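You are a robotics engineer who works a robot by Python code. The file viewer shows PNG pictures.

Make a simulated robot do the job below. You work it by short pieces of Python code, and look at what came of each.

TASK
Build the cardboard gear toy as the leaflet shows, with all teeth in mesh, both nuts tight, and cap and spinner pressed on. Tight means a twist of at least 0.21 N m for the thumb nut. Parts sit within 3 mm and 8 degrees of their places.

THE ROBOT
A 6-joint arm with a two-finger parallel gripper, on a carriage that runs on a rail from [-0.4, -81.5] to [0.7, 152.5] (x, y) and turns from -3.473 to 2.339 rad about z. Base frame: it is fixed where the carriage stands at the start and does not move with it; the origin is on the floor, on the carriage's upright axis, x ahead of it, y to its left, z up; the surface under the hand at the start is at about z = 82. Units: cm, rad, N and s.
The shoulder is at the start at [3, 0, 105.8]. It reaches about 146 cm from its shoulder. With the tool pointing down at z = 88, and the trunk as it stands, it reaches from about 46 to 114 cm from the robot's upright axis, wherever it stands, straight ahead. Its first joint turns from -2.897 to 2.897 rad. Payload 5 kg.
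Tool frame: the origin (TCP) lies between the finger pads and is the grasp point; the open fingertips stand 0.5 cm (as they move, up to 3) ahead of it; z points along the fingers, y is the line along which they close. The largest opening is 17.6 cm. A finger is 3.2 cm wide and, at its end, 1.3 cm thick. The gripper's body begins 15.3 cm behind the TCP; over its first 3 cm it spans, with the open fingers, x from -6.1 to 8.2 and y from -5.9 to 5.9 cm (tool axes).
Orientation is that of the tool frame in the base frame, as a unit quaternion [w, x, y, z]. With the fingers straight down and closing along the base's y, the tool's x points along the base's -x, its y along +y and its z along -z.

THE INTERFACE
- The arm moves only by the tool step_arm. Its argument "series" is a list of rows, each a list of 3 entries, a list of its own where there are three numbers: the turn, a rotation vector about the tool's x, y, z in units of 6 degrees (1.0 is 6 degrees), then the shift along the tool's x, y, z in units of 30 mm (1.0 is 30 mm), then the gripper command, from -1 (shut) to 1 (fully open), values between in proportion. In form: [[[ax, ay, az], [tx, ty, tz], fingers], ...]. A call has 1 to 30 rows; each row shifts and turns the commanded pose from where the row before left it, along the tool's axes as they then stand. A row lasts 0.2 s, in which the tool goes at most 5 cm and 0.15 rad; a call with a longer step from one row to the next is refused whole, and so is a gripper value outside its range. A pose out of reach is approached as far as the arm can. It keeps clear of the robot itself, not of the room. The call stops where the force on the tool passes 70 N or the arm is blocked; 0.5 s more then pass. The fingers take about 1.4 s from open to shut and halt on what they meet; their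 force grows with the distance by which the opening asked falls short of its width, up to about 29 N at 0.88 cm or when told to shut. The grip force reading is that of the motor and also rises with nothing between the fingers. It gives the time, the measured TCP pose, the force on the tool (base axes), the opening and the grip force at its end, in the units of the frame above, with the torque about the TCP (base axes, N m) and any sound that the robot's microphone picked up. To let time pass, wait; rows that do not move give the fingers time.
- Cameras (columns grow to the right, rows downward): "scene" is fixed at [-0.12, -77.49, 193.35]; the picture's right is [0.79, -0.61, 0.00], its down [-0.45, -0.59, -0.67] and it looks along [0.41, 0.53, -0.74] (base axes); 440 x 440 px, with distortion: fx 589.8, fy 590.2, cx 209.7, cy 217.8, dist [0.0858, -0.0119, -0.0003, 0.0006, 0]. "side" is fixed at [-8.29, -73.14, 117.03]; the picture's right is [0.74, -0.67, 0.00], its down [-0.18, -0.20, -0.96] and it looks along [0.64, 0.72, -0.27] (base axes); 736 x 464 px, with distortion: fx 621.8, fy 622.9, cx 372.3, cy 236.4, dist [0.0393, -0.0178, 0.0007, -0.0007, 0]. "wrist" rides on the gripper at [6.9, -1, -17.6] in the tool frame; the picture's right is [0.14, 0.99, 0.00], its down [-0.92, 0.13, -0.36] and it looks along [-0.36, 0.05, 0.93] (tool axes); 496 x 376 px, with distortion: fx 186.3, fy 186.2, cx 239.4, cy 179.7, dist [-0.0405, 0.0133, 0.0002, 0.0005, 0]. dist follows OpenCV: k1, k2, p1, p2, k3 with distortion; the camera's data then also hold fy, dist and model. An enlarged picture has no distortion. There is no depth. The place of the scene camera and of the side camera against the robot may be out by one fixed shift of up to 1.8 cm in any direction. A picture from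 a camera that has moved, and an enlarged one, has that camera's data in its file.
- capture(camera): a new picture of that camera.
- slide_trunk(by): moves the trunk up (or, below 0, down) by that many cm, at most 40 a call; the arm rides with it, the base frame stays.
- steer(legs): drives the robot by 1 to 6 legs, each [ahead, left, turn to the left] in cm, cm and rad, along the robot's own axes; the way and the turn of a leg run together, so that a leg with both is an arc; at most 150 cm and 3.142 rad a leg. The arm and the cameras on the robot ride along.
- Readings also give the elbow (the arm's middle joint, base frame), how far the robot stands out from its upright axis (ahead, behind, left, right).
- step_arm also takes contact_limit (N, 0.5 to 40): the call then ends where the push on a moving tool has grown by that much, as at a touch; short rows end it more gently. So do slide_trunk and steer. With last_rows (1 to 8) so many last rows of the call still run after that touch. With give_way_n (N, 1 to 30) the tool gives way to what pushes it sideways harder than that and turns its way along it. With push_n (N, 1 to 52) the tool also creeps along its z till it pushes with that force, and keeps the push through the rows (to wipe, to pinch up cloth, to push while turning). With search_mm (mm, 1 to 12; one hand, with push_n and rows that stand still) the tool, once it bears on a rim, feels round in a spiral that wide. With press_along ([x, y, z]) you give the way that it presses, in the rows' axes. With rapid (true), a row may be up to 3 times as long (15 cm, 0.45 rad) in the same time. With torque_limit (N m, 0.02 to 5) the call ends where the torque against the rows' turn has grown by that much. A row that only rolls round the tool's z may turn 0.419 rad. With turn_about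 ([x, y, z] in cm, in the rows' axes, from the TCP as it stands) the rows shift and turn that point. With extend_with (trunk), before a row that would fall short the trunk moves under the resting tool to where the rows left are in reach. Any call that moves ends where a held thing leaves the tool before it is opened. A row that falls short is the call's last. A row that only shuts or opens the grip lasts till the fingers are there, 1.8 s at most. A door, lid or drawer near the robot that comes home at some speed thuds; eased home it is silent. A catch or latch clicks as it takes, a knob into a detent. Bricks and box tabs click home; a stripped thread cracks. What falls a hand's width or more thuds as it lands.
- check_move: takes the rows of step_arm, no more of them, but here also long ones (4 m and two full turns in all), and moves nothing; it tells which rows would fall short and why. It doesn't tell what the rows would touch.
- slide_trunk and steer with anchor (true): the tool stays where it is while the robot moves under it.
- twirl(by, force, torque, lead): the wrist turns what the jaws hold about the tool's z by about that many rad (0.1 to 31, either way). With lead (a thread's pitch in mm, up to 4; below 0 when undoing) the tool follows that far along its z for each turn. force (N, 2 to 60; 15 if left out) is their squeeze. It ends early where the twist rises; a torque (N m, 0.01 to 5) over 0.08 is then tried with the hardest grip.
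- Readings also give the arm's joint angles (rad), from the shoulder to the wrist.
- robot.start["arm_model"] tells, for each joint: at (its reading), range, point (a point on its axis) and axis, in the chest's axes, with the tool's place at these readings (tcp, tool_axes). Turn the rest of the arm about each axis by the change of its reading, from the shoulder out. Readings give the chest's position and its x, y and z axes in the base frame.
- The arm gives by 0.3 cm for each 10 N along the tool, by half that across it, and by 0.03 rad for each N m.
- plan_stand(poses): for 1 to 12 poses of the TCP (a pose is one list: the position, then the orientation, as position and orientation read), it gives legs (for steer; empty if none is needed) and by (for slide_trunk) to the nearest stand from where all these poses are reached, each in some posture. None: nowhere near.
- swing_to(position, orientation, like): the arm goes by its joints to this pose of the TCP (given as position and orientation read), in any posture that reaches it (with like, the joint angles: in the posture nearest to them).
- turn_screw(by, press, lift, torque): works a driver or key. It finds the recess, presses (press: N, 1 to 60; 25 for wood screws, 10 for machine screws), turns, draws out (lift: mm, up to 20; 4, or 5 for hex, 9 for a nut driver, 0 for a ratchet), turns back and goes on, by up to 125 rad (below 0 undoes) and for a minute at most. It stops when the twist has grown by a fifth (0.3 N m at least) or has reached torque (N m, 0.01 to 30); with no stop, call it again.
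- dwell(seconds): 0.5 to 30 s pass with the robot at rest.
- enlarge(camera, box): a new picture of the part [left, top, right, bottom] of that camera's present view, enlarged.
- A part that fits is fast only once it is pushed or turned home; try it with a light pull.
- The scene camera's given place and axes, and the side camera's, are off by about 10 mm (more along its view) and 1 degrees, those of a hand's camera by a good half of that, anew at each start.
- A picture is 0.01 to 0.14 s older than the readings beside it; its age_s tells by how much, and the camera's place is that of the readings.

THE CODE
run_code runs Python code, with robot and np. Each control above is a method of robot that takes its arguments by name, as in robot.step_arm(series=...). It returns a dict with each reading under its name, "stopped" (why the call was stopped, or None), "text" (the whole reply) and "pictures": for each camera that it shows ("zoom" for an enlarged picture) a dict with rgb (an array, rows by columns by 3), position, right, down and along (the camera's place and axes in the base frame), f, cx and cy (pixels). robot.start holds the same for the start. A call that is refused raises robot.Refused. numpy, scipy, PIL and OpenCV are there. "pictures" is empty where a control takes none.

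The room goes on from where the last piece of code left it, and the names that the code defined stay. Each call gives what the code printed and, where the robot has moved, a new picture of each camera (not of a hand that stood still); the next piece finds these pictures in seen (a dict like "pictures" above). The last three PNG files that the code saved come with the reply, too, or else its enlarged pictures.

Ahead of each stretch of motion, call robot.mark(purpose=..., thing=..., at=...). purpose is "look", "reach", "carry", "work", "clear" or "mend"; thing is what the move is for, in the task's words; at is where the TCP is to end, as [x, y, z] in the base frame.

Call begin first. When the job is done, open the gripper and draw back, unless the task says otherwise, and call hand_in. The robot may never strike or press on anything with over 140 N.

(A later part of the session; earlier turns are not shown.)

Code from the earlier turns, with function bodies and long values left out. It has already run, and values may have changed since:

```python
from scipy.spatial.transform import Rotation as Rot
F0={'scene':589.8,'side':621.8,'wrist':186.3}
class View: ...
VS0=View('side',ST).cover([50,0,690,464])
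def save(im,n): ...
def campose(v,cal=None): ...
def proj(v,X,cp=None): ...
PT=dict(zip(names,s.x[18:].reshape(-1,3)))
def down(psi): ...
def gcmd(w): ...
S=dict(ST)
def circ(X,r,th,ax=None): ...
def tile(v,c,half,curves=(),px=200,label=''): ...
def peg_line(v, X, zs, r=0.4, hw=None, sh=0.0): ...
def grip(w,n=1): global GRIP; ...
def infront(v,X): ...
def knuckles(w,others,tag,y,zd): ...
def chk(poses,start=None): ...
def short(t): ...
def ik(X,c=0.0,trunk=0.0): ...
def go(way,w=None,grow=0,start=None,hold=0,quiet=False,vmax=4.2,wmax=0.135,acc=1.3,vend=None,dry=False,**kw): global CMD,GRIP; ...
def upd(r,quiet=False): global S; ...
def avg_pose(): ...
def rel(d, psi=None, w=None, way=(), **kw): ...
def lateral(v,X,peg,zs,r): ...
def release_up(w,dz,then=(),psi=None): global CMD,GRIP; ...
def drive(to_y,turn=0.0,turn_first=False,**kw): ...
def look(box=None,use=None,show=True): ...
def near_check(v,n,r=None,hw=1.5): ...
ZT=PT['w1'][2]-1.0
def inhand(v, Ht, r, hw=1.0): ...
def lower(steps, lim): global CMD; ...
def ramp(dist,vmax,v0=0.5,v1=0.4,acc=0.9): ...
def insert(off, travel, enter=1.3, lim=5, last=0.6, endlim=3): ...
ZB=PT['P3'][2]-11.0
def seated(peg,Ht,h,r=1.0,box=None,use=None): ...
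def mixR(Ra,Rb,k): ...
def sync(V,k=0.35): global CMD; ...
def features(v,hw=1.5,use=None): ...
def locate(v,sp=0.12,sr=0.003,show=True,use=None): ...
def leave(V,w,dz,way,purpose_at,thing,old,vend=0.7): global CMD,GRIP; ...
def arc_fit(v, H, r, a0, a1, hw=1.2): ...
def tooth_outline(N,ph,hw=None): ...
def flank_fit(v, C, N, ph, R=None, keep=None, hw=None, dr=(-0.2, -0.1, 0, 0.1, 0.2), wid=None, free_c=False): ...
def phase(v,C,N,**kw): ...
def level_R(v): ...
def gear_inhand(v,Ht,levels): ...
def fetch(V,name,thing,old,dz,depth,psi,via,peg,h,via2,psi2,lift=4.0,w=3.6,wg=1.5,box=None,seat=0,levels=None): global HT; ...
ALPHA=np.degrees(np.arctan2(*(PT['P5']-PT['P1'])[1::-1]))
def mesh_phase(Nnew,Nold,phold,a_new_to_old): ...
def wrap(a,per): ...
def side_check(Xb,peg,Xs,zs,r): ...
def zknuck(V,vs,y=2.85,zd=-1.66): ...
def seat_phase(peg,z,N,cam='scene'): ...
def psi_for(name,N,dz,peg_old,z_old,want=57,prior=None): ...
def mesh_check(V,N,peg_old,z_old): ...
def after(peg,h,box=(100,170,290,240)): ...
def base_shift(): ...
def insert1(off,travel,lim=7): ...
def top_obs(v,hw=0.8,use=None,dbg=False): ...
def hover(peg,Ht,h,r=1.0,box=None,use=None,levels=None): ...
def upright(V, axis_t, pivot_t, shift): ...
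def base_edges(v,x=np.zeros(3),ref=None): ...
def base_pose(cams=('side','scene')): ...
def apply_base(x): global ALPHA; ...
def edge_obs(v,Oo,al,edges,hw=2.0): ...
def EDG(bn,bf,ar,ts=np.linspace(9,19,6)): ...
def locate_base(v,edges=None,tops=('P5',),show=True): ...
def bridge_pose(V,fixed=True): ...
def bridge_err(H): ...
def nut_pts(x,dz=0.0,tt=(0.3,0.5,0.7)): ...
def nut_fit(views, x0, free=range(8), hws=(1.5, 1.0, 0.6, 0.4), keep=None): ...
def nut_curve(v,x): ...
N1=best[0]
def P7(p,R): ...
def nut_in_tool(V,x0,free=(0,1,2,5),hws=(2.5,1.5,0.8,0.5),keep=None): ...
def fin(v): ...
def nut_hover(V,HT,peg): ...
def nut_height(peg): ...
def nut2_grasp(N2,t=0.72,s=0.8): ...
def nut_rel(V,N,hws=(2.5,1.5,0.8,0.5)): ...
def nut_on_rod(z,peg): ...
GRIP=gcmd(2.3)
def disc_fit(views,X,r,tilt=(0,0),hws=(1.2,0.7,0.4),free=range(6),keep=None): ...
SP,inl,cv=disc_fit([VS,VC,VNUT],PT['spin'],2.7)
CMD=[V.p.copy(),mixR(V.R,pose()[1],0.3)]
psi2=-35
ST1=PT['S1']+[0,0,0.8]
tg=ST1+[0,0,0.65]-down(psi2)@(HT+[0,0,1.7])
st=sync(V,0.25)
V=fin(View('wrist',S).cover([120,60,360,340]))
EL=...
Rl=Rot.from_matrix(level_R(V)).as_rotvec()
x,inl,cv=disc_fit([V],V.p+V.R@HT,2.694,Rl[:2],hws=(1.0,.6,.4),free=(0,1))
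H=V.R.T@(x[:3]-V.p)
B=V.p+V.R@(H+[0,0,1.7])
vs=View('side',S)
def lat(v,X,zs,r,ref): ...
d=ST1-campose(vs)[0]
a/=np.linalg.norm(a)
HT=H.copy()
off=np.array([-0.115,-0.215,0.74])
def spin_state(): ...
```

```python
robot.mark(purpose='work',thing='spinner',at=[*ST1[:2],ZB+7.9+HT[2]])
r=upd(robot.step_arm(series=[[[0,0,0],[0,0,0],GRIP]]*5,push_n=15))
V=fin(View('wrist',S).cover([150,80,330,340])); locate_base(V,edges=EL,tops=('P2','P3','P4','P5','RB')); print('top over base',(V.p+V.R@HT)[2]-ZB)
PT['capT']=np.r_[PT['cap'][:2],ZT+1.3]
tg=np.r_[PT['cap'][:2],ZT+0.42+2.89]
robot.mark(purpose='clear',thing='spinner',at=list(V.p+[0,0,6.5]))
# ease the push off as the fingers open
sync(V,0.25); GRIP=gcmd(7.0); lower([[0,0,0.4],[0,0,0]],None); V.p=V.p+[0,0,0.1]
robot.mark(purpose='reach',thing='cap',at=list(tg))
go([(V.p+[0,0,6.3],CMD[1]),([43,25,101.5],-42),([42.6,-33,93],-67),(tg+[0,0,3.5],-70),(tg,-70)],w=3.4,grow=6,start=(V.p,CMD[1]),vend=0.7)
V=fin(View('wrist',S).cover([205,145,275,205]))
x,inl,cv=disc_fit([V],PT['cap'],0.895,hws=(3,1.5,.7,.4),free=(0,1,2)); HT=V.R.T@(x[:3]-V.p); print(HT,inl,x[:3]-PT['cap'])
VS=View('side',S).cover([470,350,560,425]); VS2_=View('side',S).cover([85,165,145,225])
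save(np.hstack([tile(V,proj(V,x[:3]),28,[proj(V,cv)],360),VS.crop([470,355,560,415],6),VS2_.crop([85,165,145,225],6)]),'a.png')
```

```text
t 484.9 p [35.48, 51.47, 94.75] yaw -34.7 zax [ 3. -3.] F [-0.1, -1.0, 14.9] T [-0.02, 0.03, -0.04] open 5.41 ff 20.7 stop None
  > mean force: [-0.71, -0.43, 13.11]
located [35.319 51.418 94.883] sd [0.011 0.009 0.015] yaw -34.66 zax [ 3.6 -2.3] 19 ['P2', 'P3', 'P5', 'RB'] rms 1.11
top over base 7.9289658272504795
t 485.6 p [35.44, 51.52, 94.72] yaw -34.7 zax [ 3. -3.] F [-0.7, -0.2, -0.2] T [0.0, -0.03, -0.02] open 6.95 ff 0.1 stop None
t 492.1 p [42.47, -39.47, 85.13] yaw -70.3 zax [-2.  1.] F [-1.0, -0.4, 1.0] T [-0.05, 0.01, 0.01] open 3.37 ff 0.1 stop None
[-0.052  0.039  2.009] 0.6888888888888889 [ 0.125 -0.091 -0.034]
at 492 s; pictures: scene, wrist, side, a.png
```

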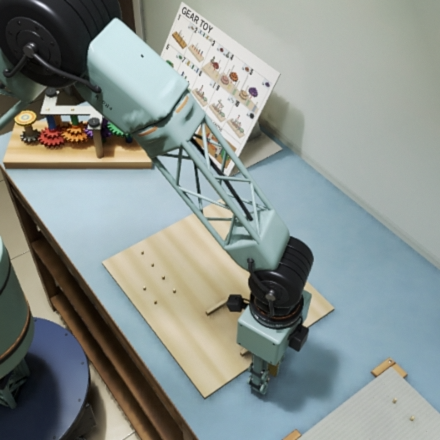

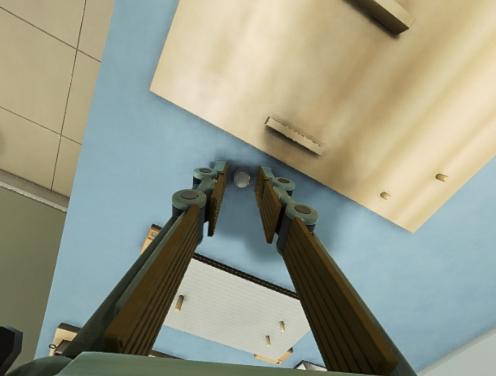

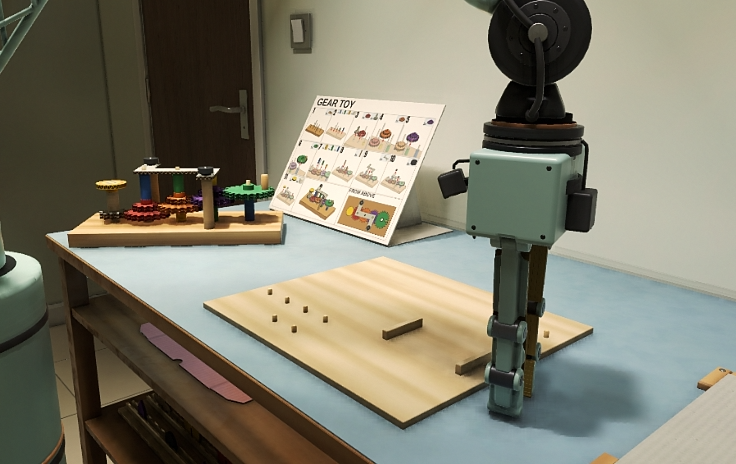

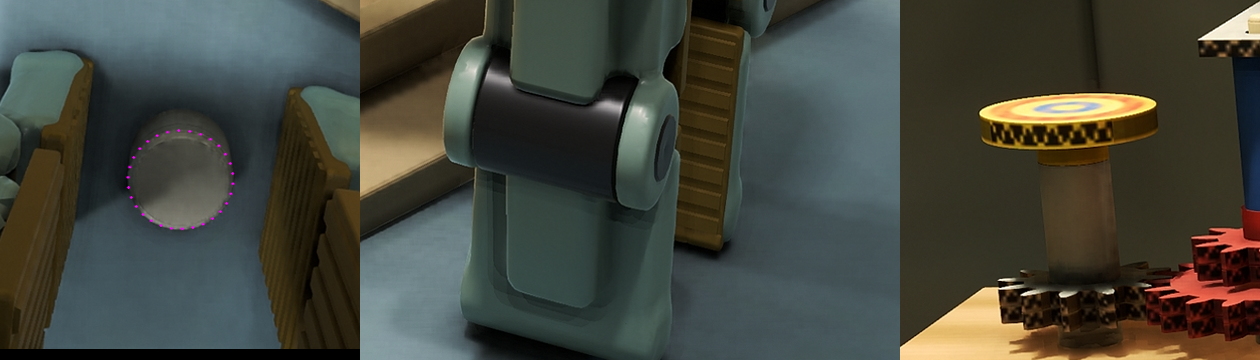

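```python
grip(1.0); V.p=V.p+(PT['cap']-x[:3]); HT[1]=0
psi2=-35; tg=PT['P5']+[0,0,0.65]-down(psi2)@(HT+[0,0,1.185])
robot.mark(purpose='carry',thing='cap',at=list(tg-[0,0,1.5]))
st=sync(V,0.25)
go([(V.p+[0,0,4],st[1]),([52,-5,97],-55),([56.6,33,100.5],-37),(tg+[0,0,1.8],psi2),(tg,psi2)],start=st)
V=fin(View('wrist',S).cover([60,0,400,280]))
ER=[('n',[(t,-8.48) for t in np.r_[np.linspace(9,19,6),np.linspace(-8,2,4)]],(0,-1)),('f',[(t,8.48) for t in np.linspace(-4,19,10)],(0,1)),('r',[(20.07,t) for t in(-7.8,-7,-1,0,1,7,7.8)],(1,0))]
locate_base(V,edges=ER,tops=('P3','P4','RB','P2'))
T,i1,c1_=arc_fit(V,HT+[0,0,0.05],0.9,115,245); Bt,i2,c2_=arc_fit(V,HT+[0,0,1.185],0.9,-70,70); print(T,i1,Bt,i2); B=V.p+V.R@Bt; print(B-PT['P5'],V.p+V.R@T-PT['P5'])
vs=View('side',S); vs.add([225,165,275,197])
d=PT['P5']-campose(vs)[0]; a=np.cross(d,[0,0,1]); a/=np.linalg.norm(a); print('pred',(B-PT['P5'])@a)
print('cap',lat(vs,B,B[2]+np.array([.05,.1]),0.9,PT['P5'])); print('peg',lat(vs,PT['P5'],PT['P5'][2]-np.array([.3,.5,.7]),0.4,PT['P5']))
save(np.hstack([tile(V,proj(V,B),30,[c1_,c2_],480),tile(vs,proj(vs,B),14,[proj(vs,circ(B,0.9,np.arange(16)*np.pi/8))],480)]),'a.png')
```

```text
t 492.8 p [42.46, -39.49, 85.12] yaw -70.3 zax [-2.  1.] F [-0.1, 0.5, 0.3] T [0.0, 0.02, 0.03] open 1.81 ff 21.4 stop None
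  > mean force: [0.1, -0.19, 0.01]
t 498.1 p [56.79, 35.95, 96.97] yaw -35.2 zax [-1. -2.] F [-0.4, -0.5, 0.5] T [0.01, -0.01, 0.0] open 1.81 ff 21.6 stop None
located [56.66  35.975 97.099] sd [0.005 0.005 0.008] yaw -35.24 zax [ 0.8 -0.3] 26 ['P3', 'P4', 'RB'] rms 0.84
[-0.079  0.011  2.059] 0.9024390243902439 [-0.047  0.009  3.194] 0.975609756097561
[ 0.041 -0.062  0.606] [ 0.067 -0.078  1.741]
pred 0.06729876136547676
cap ([0.126, 0.124], 0.048)
peg ([-0.007, -0.009, 0.01], 0.032)
at 498 s; pictures: scene, wrist, side, a.png
```

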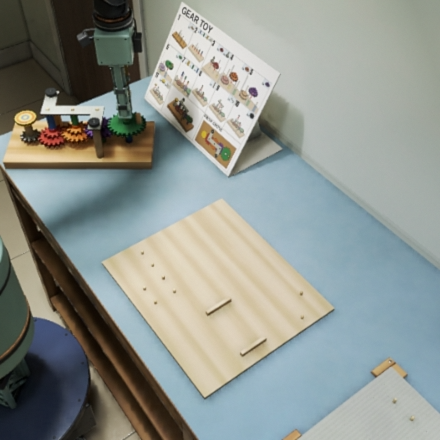

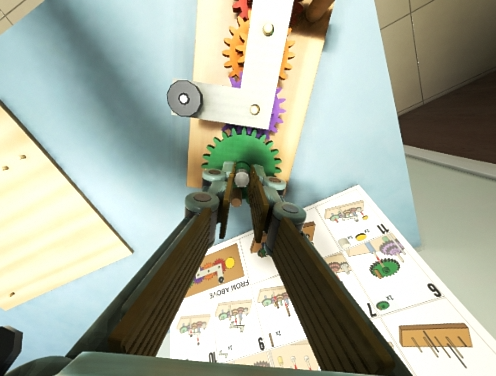

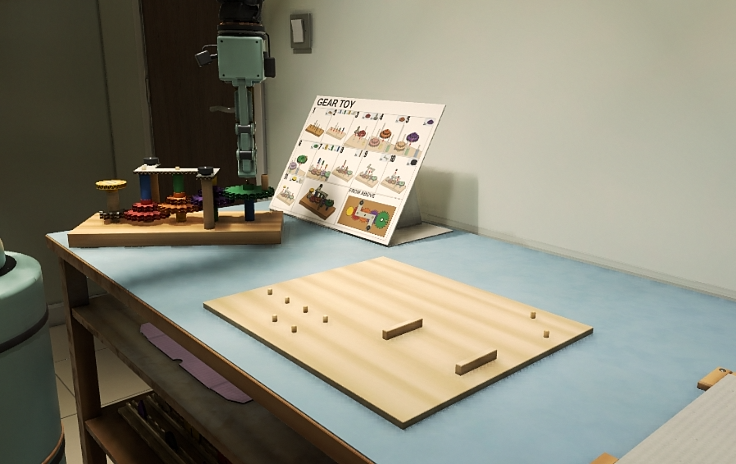

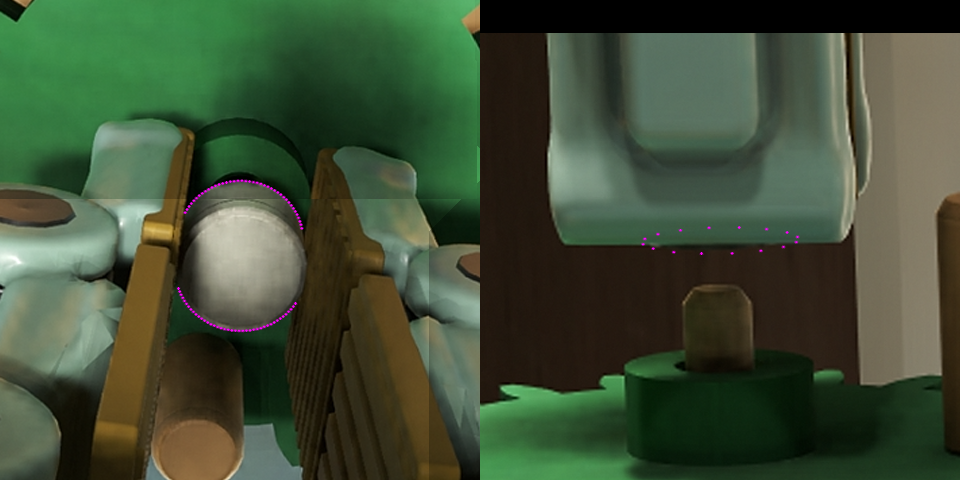

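```python
off=np.array([0.035,-0.055,0.68]); sync(V,0.25)
r=lower([[-off[0]*.7,-off[1]*.7,-0.12],[-off[0]*.3,-off[1]*.3,-0.18],[0,0,-0.22]]+[[0,0,-0.12]]*9,6)
V=fin(View('wrist',S).cover([130,0,340,220])); locate_base(V,edges=ER,tops=('P3','P4','RB')); print('cap bottom over base',(V.p+V.R@[0,0,3.13])[2]-ZB)
vs=View('side',S); vs.add([225,168,275,200]); save(tile(vs,proj(vs,PT['P5']),14,[],480),'a.png')
```

```text
t 500.7 p [56.76, 36.1, 95.46] yaw -35.2 zax [-1. -4.] F [-0.3, -0.2, 0.6] T [-0.01, -0.02, -0.01] open 1.81 ff 20.9 stop None
located [56.625 36.044 95.592] sd [0.004 0.004 0.007] yaw -35.17 zax [-0.8 -1.2] 26 ['P3', 'P4', 'RB'] rms 0.71
cap bottom over base 7.489441416036655
at 501 s; pictures: scene, wrist, side, a.png
```

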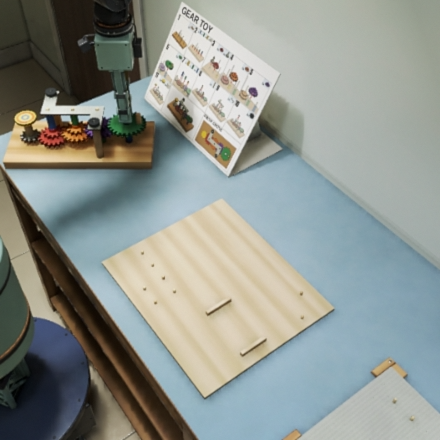

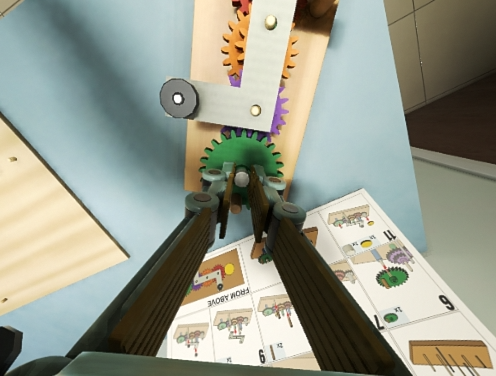

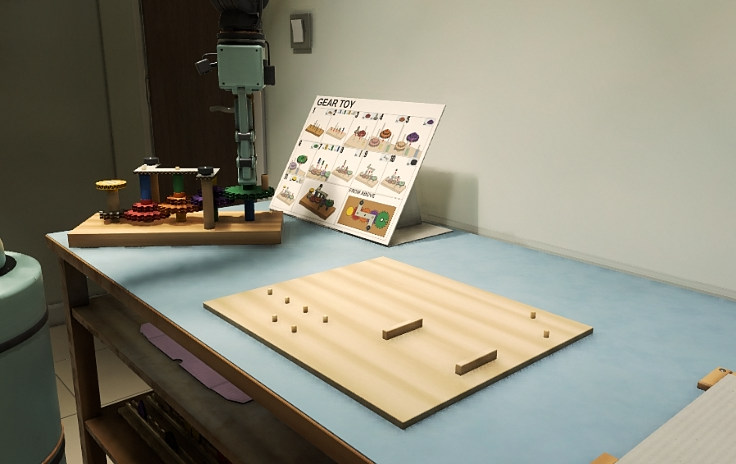

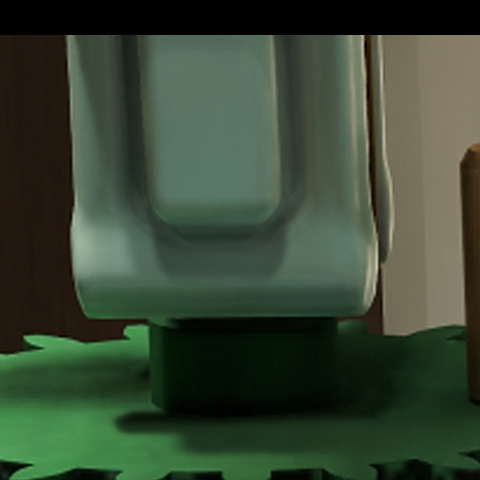

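```python
robot.mark(purpose='work',thing='cap',at=[*PT['P5'][:2],ZB+7.42+3.13])
r=upd(robot.step_arm(series=[[[0,0,0],[0,0,0],GRIP]]*6,push_n=15))
V=fin(View('wrist',S).cover([130,0,340,220])); locate_base(V,edges=ER,tops=('P3','P4','RB')); print('cap bottom over base',(V.p+V.R@[0,0,3.13])[2]-ZB)
T,i1,c1_=arc_fit(V,HT+[0,0,0.05],0.9,115,245); print(T,i1)
vs=View('side',S); vs.add([225,168,275,200]); save(np.hstack([tile(V,proj(V,V.p+V.R@HT),30,[c1_],480),tile(vs,proj(vs,PT['P5']),14,[],480)]),'a.png')
```

```text
t 502.1 p [56.76, 36.1, 95.41] yaw -35.2 zax [-1. -2.] F [-1.0, 0.8, 13.8] T [0.04, 0.05, 0.0] open 1.81 ff 20.9 stop None
  > mean force: [-0.44, -0.04, 13.33]
  > heard: snap
located [56.625 36.045 95.546] sd [0.004 0.004 0.007] yaw -35.17 zax [-0.1 -0.4] 26 ['P3', 'P4', 'RB'] rms 0.77
cap bottom over base 7.443309763024004
[-0.094  0.015  2.059] 1.0
at 502 s; pictures: scene, wrist, side, a.png
```

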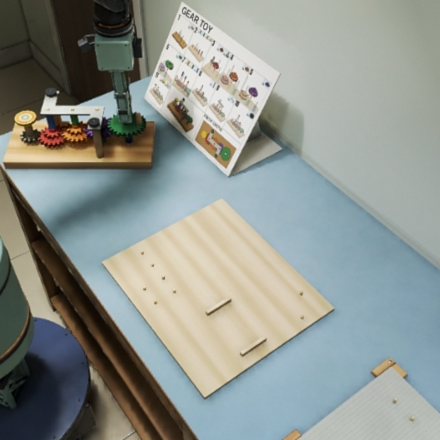

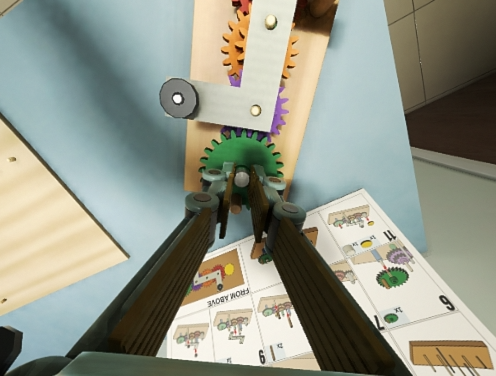

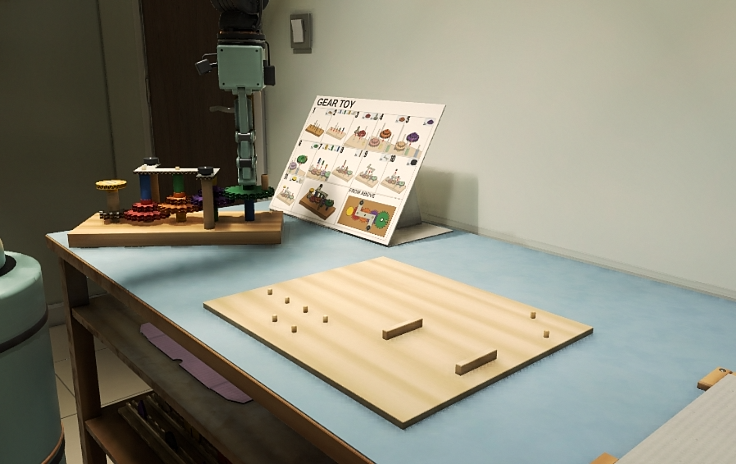

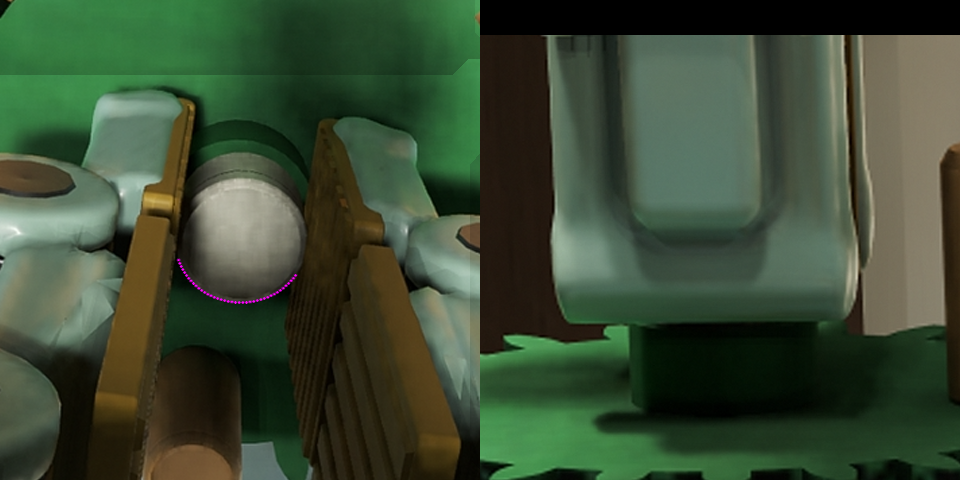

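```python
robot.mark(purpose='clear',thing='cap',at=[54,33,113])
sync(V,0.25); GRIP=gcmd(3.6); lower([[0,0,0.4],[0,0,0]],None); p=V.p+[0,0,0.1]
go([(p+[0,0,6],CMD[1]),([54,33,113],-35)],w=17.6,grow=5,start=(p,CMD[1]))
VF=fin(View('wrist',S).cover([140,0,400,230])); locate_base(VF,edges=ER,tops=('P2','P3','P4','RB','RA'))
xb=base_pose()
VS=View('side',S).cover([60,140,300,255]); VC=View('scene',S).cover([0,75,165,175])
save(VS.crop([85,145,290,240],6),'a.png'); save(VC.crop([5,80,160,165],6),'b.png'); save(VF.crop([170,0,370,190],4),'c.png')
ph={}
for nm,peg,z,N in(('pin','P1',2.2,12),('redL','P2',2.2,20),('redS','P2',3.6,12),('orL','P3',3.6,20),('orS','P3',5.0,12),('puL','P4',5.0,20),('puS','P4',6.4,12),('gr','P5',6.4,24)):
    f=phase(VC,np.r_[PT[peg][:2],ZB+z],N,keep=lambda a:np.cos(a-np.radians(65))<-0.1); ph[nm]=(np.degrees(f['ph']),N,round(f['inl'],2))
print(ph)
for a_,b_ in(('pin','redL'),('redS','orL'),('orS','puL'),('puS','gr')):
    e=wrap(ph[b_][0]-mesh_phase(ph[b_][1],ph[a_][1],ph[a_][0],ALPHA+180),360/ph[b_][1]); print(a_,b_,'off-centre in the gap, mm: %.1f'%(np.radians(e)*ph[b_][1]*2))
```

```text
t 503.0 p [56.7, 36.1, 95.25] yaw -35.2 zax [-1. -2.] F [-0.6, -0.5, -0.3] T [-0.04, -0.01, -0.01] open 3.61 ff 0.1 stop None
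t 505.5 p [54.13, 32.93, 112.67] yaw -35.2 zax [-3. -1.] F [0.1, 0.7, -0.2] T [-0.05, -0.03, -0.02] open 17.61 ff 0.0 stop None
located [ 53.979  32.805 112.869] sd [0.019 0.022 0.015] yaw -34.99 zax [-2.7 -0.6] 27 ['P2', 'RA', 'RB'] rms 0.78
base shift [-0.035 -0.102] turn deg -0.394 inl 0.67
{'pin': (np.float64(23.921669481662825), 12, 0.68), 'redL': (np.float64(5.855317623312475), 20, 0.71), 'redS': (np.float64(25.588799540328107), 12, 0.73), 'orL': (np.float64(6.824085943282527), 20, 0.93), 'orS': (np.float64(28.008429756629038), 12, 0.92), 'puL': (np.float64(6.487116280217126), 20, 0.86), 'puS': (np.float64(29.205993631545038), 12, 0.87), 'gr': (np.float64(13.653483030179368), 24, 0.79)}
pin redL off-centre in the gap, mm: -2.4
redS orL off-centre in the gap, mm: -1.1
orS puL off-centre in the gap, mm: -0.3
puS gr off-centre in the gap, mm: -0.4
at 505 s; pictures: scene, wrist, side, a.png, b.png, c.png
```

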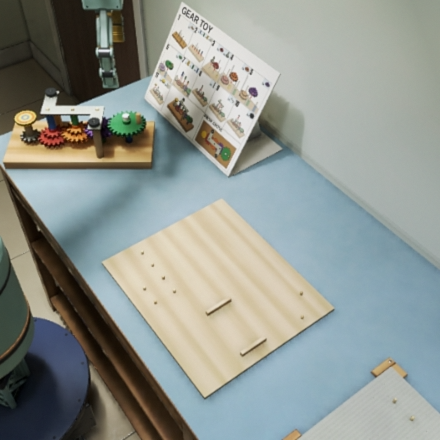

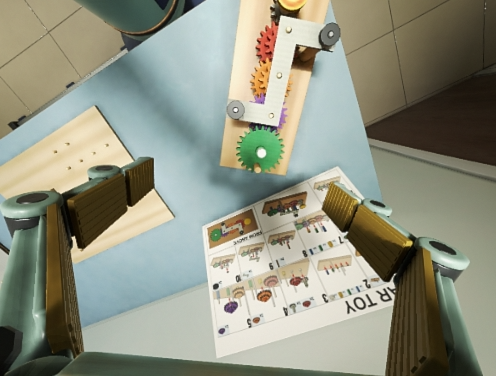

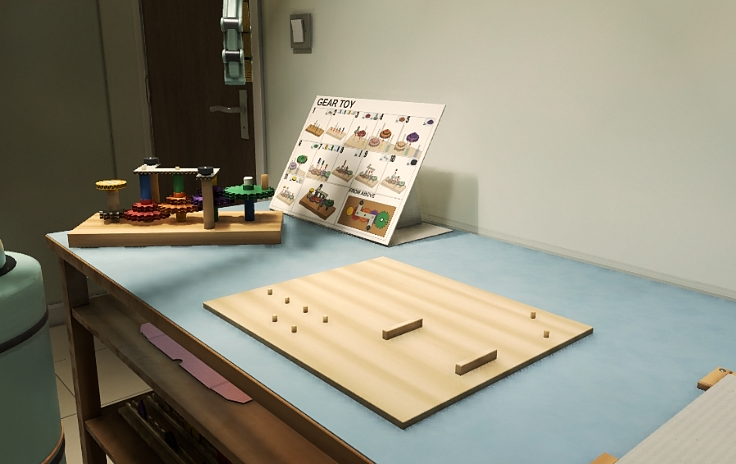

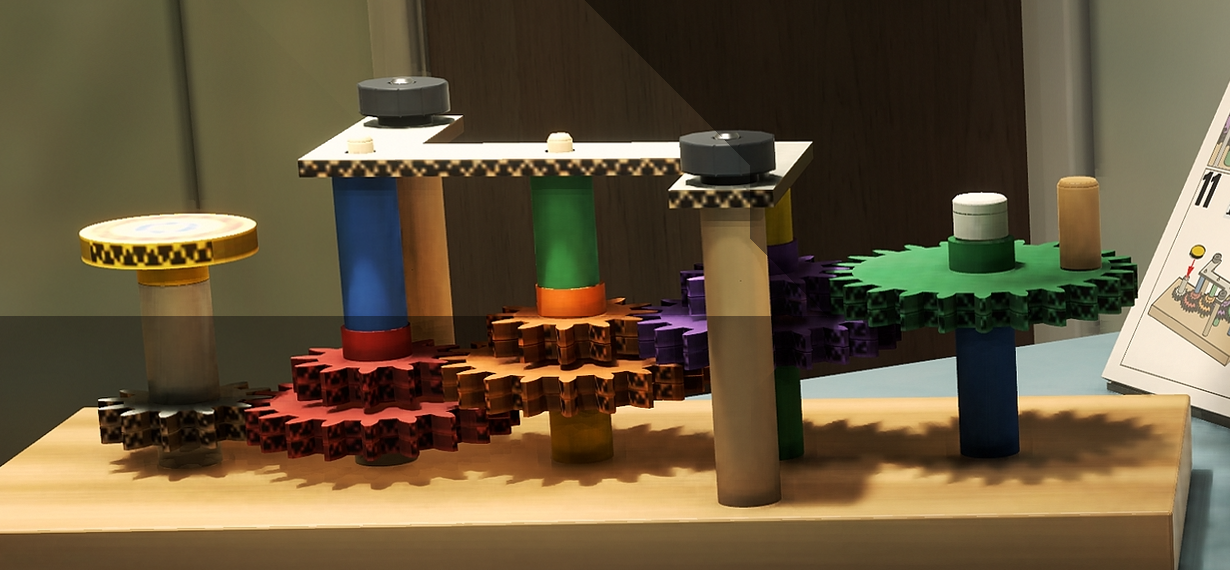

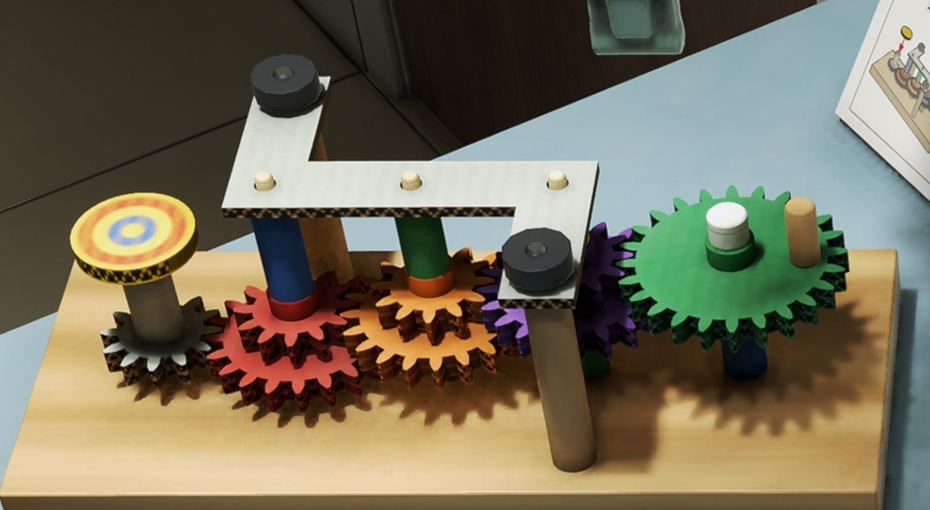

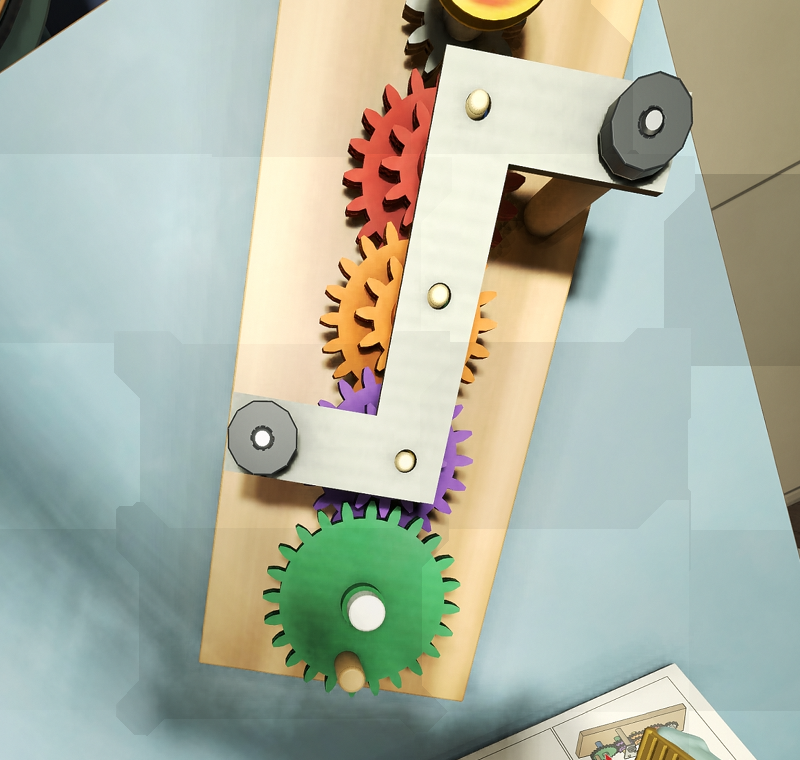

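```python
apply_base(xb)
vc=View('scene',S); vc.add([25,122,62,152]); vs=View('side',S); vs.add([100,200,150,230])
x,inl,cv=disc_fit([VS,VC],np.r_[PT['P1'][:2],ZB+7.9],2.694); print('spinner',(x[:3]-[*PT['P1'][:2],ZB]).round(2),np.degrees(x[3:5]).round(1),round(inl,2))
x,inl,cv=disc_fit([VS,VC,VF],np.r_[PT['P5'][:2],ZB+7.45+1.185],0.895,free=(0,1,2)); print('cap rim',(x[:3]-[*PT['P5'][:2],ZB]).round(2),round(inl,2))
for peg in('RA','RB'):
    x,inl,c=min([nut_fit([VS,VC,VF],[*PT[peg][:2],ZB+11.85,0,0,s_,*N1[6:]],free=range(6),hws=(1,.6,.4)) for s_ in(0,.17,.35)],key=lambda r:r[2]); print(peg,(x[:3]-[*PT[peg][:2],ZB]).round(2),np.degrees(x[3:5]).round(1),round(inl,2))
save(np.hstack([vc.crop([26,124,60,150],16),vs.crop([102,202,148,228],16)]),'a.png')
```

```text
spinner [0.06 0.01 7.97] [ 0.3 -0.1] 1.0
cap rim [-0.02 -0.07  8.82] 0.82
RA [-0.01 -0.05 11.89] [-0.1  0.2] 0.79
RB [-0.03 -0.05 11.88] [-0.4  0.4] 0.75
at 505 s; pictures: a.png
```

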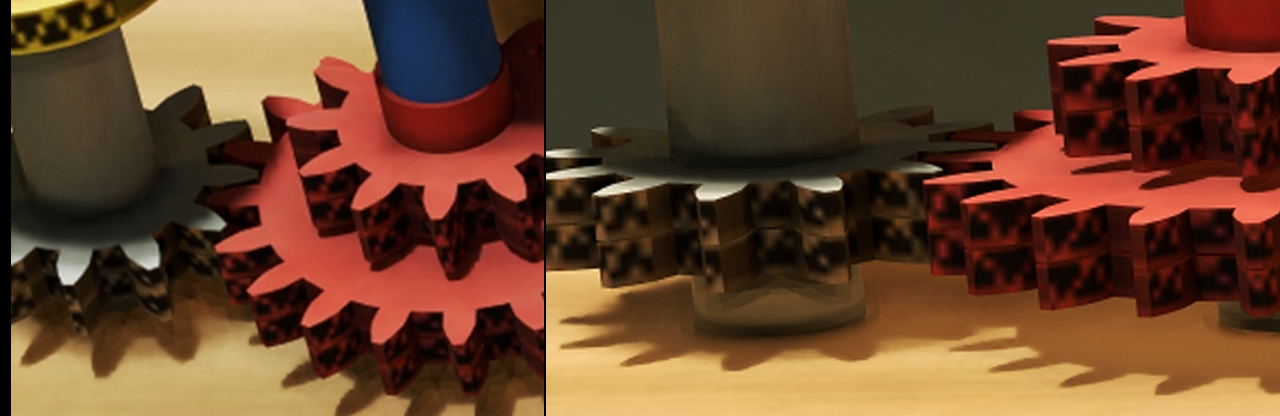

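```python
vs=View('side',S); vs.add([232,170,266,192]); C=np.r_[PT['P5'][:2],ZB]; th=np.radians(np.linspace(170,310,8))
im=tile(vs,proj(vs,C+[0,0,7.9]),9,[proj(vs,circ(C+[0,0,h],r_,th)) for h,r_ in((7.4,1.1),(7.4,0.9),(8.7,0.9))],520)
C0_=np.r_[PT['cap'][:2],ZT]; im2=tile(VS0,proj(VS0,C0_+[0,0,.5]),9*1.95,[proj(VS0,circ(C0_+[0,0,h],0.9,np.radians(np.linspace(145,285,8)))) for h in(0,1.3)],520)
save(np.hstack([im,im2]),'a.png')
```

```text
at 505 s; pictures: a.png
```

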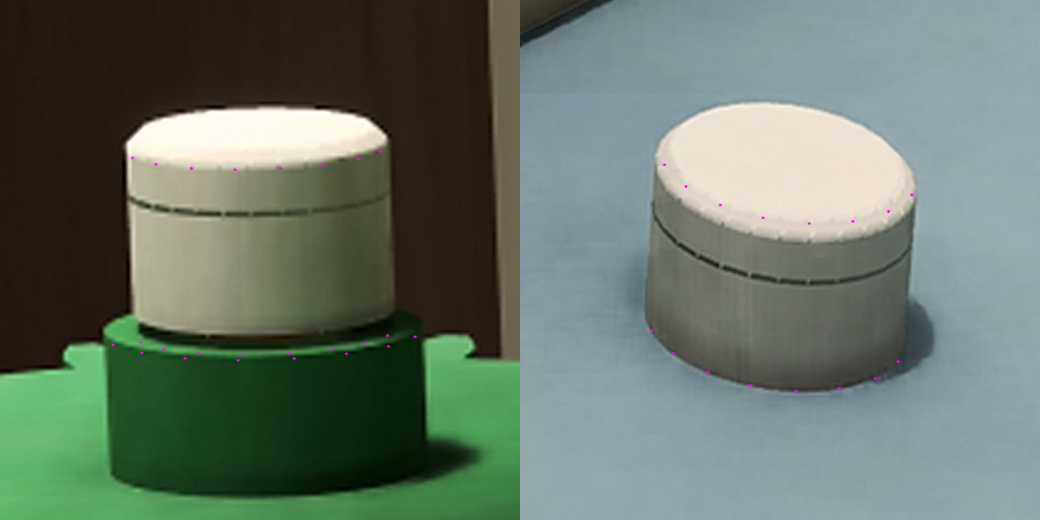

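Request:
hand_in()

```text
Handed in.
```

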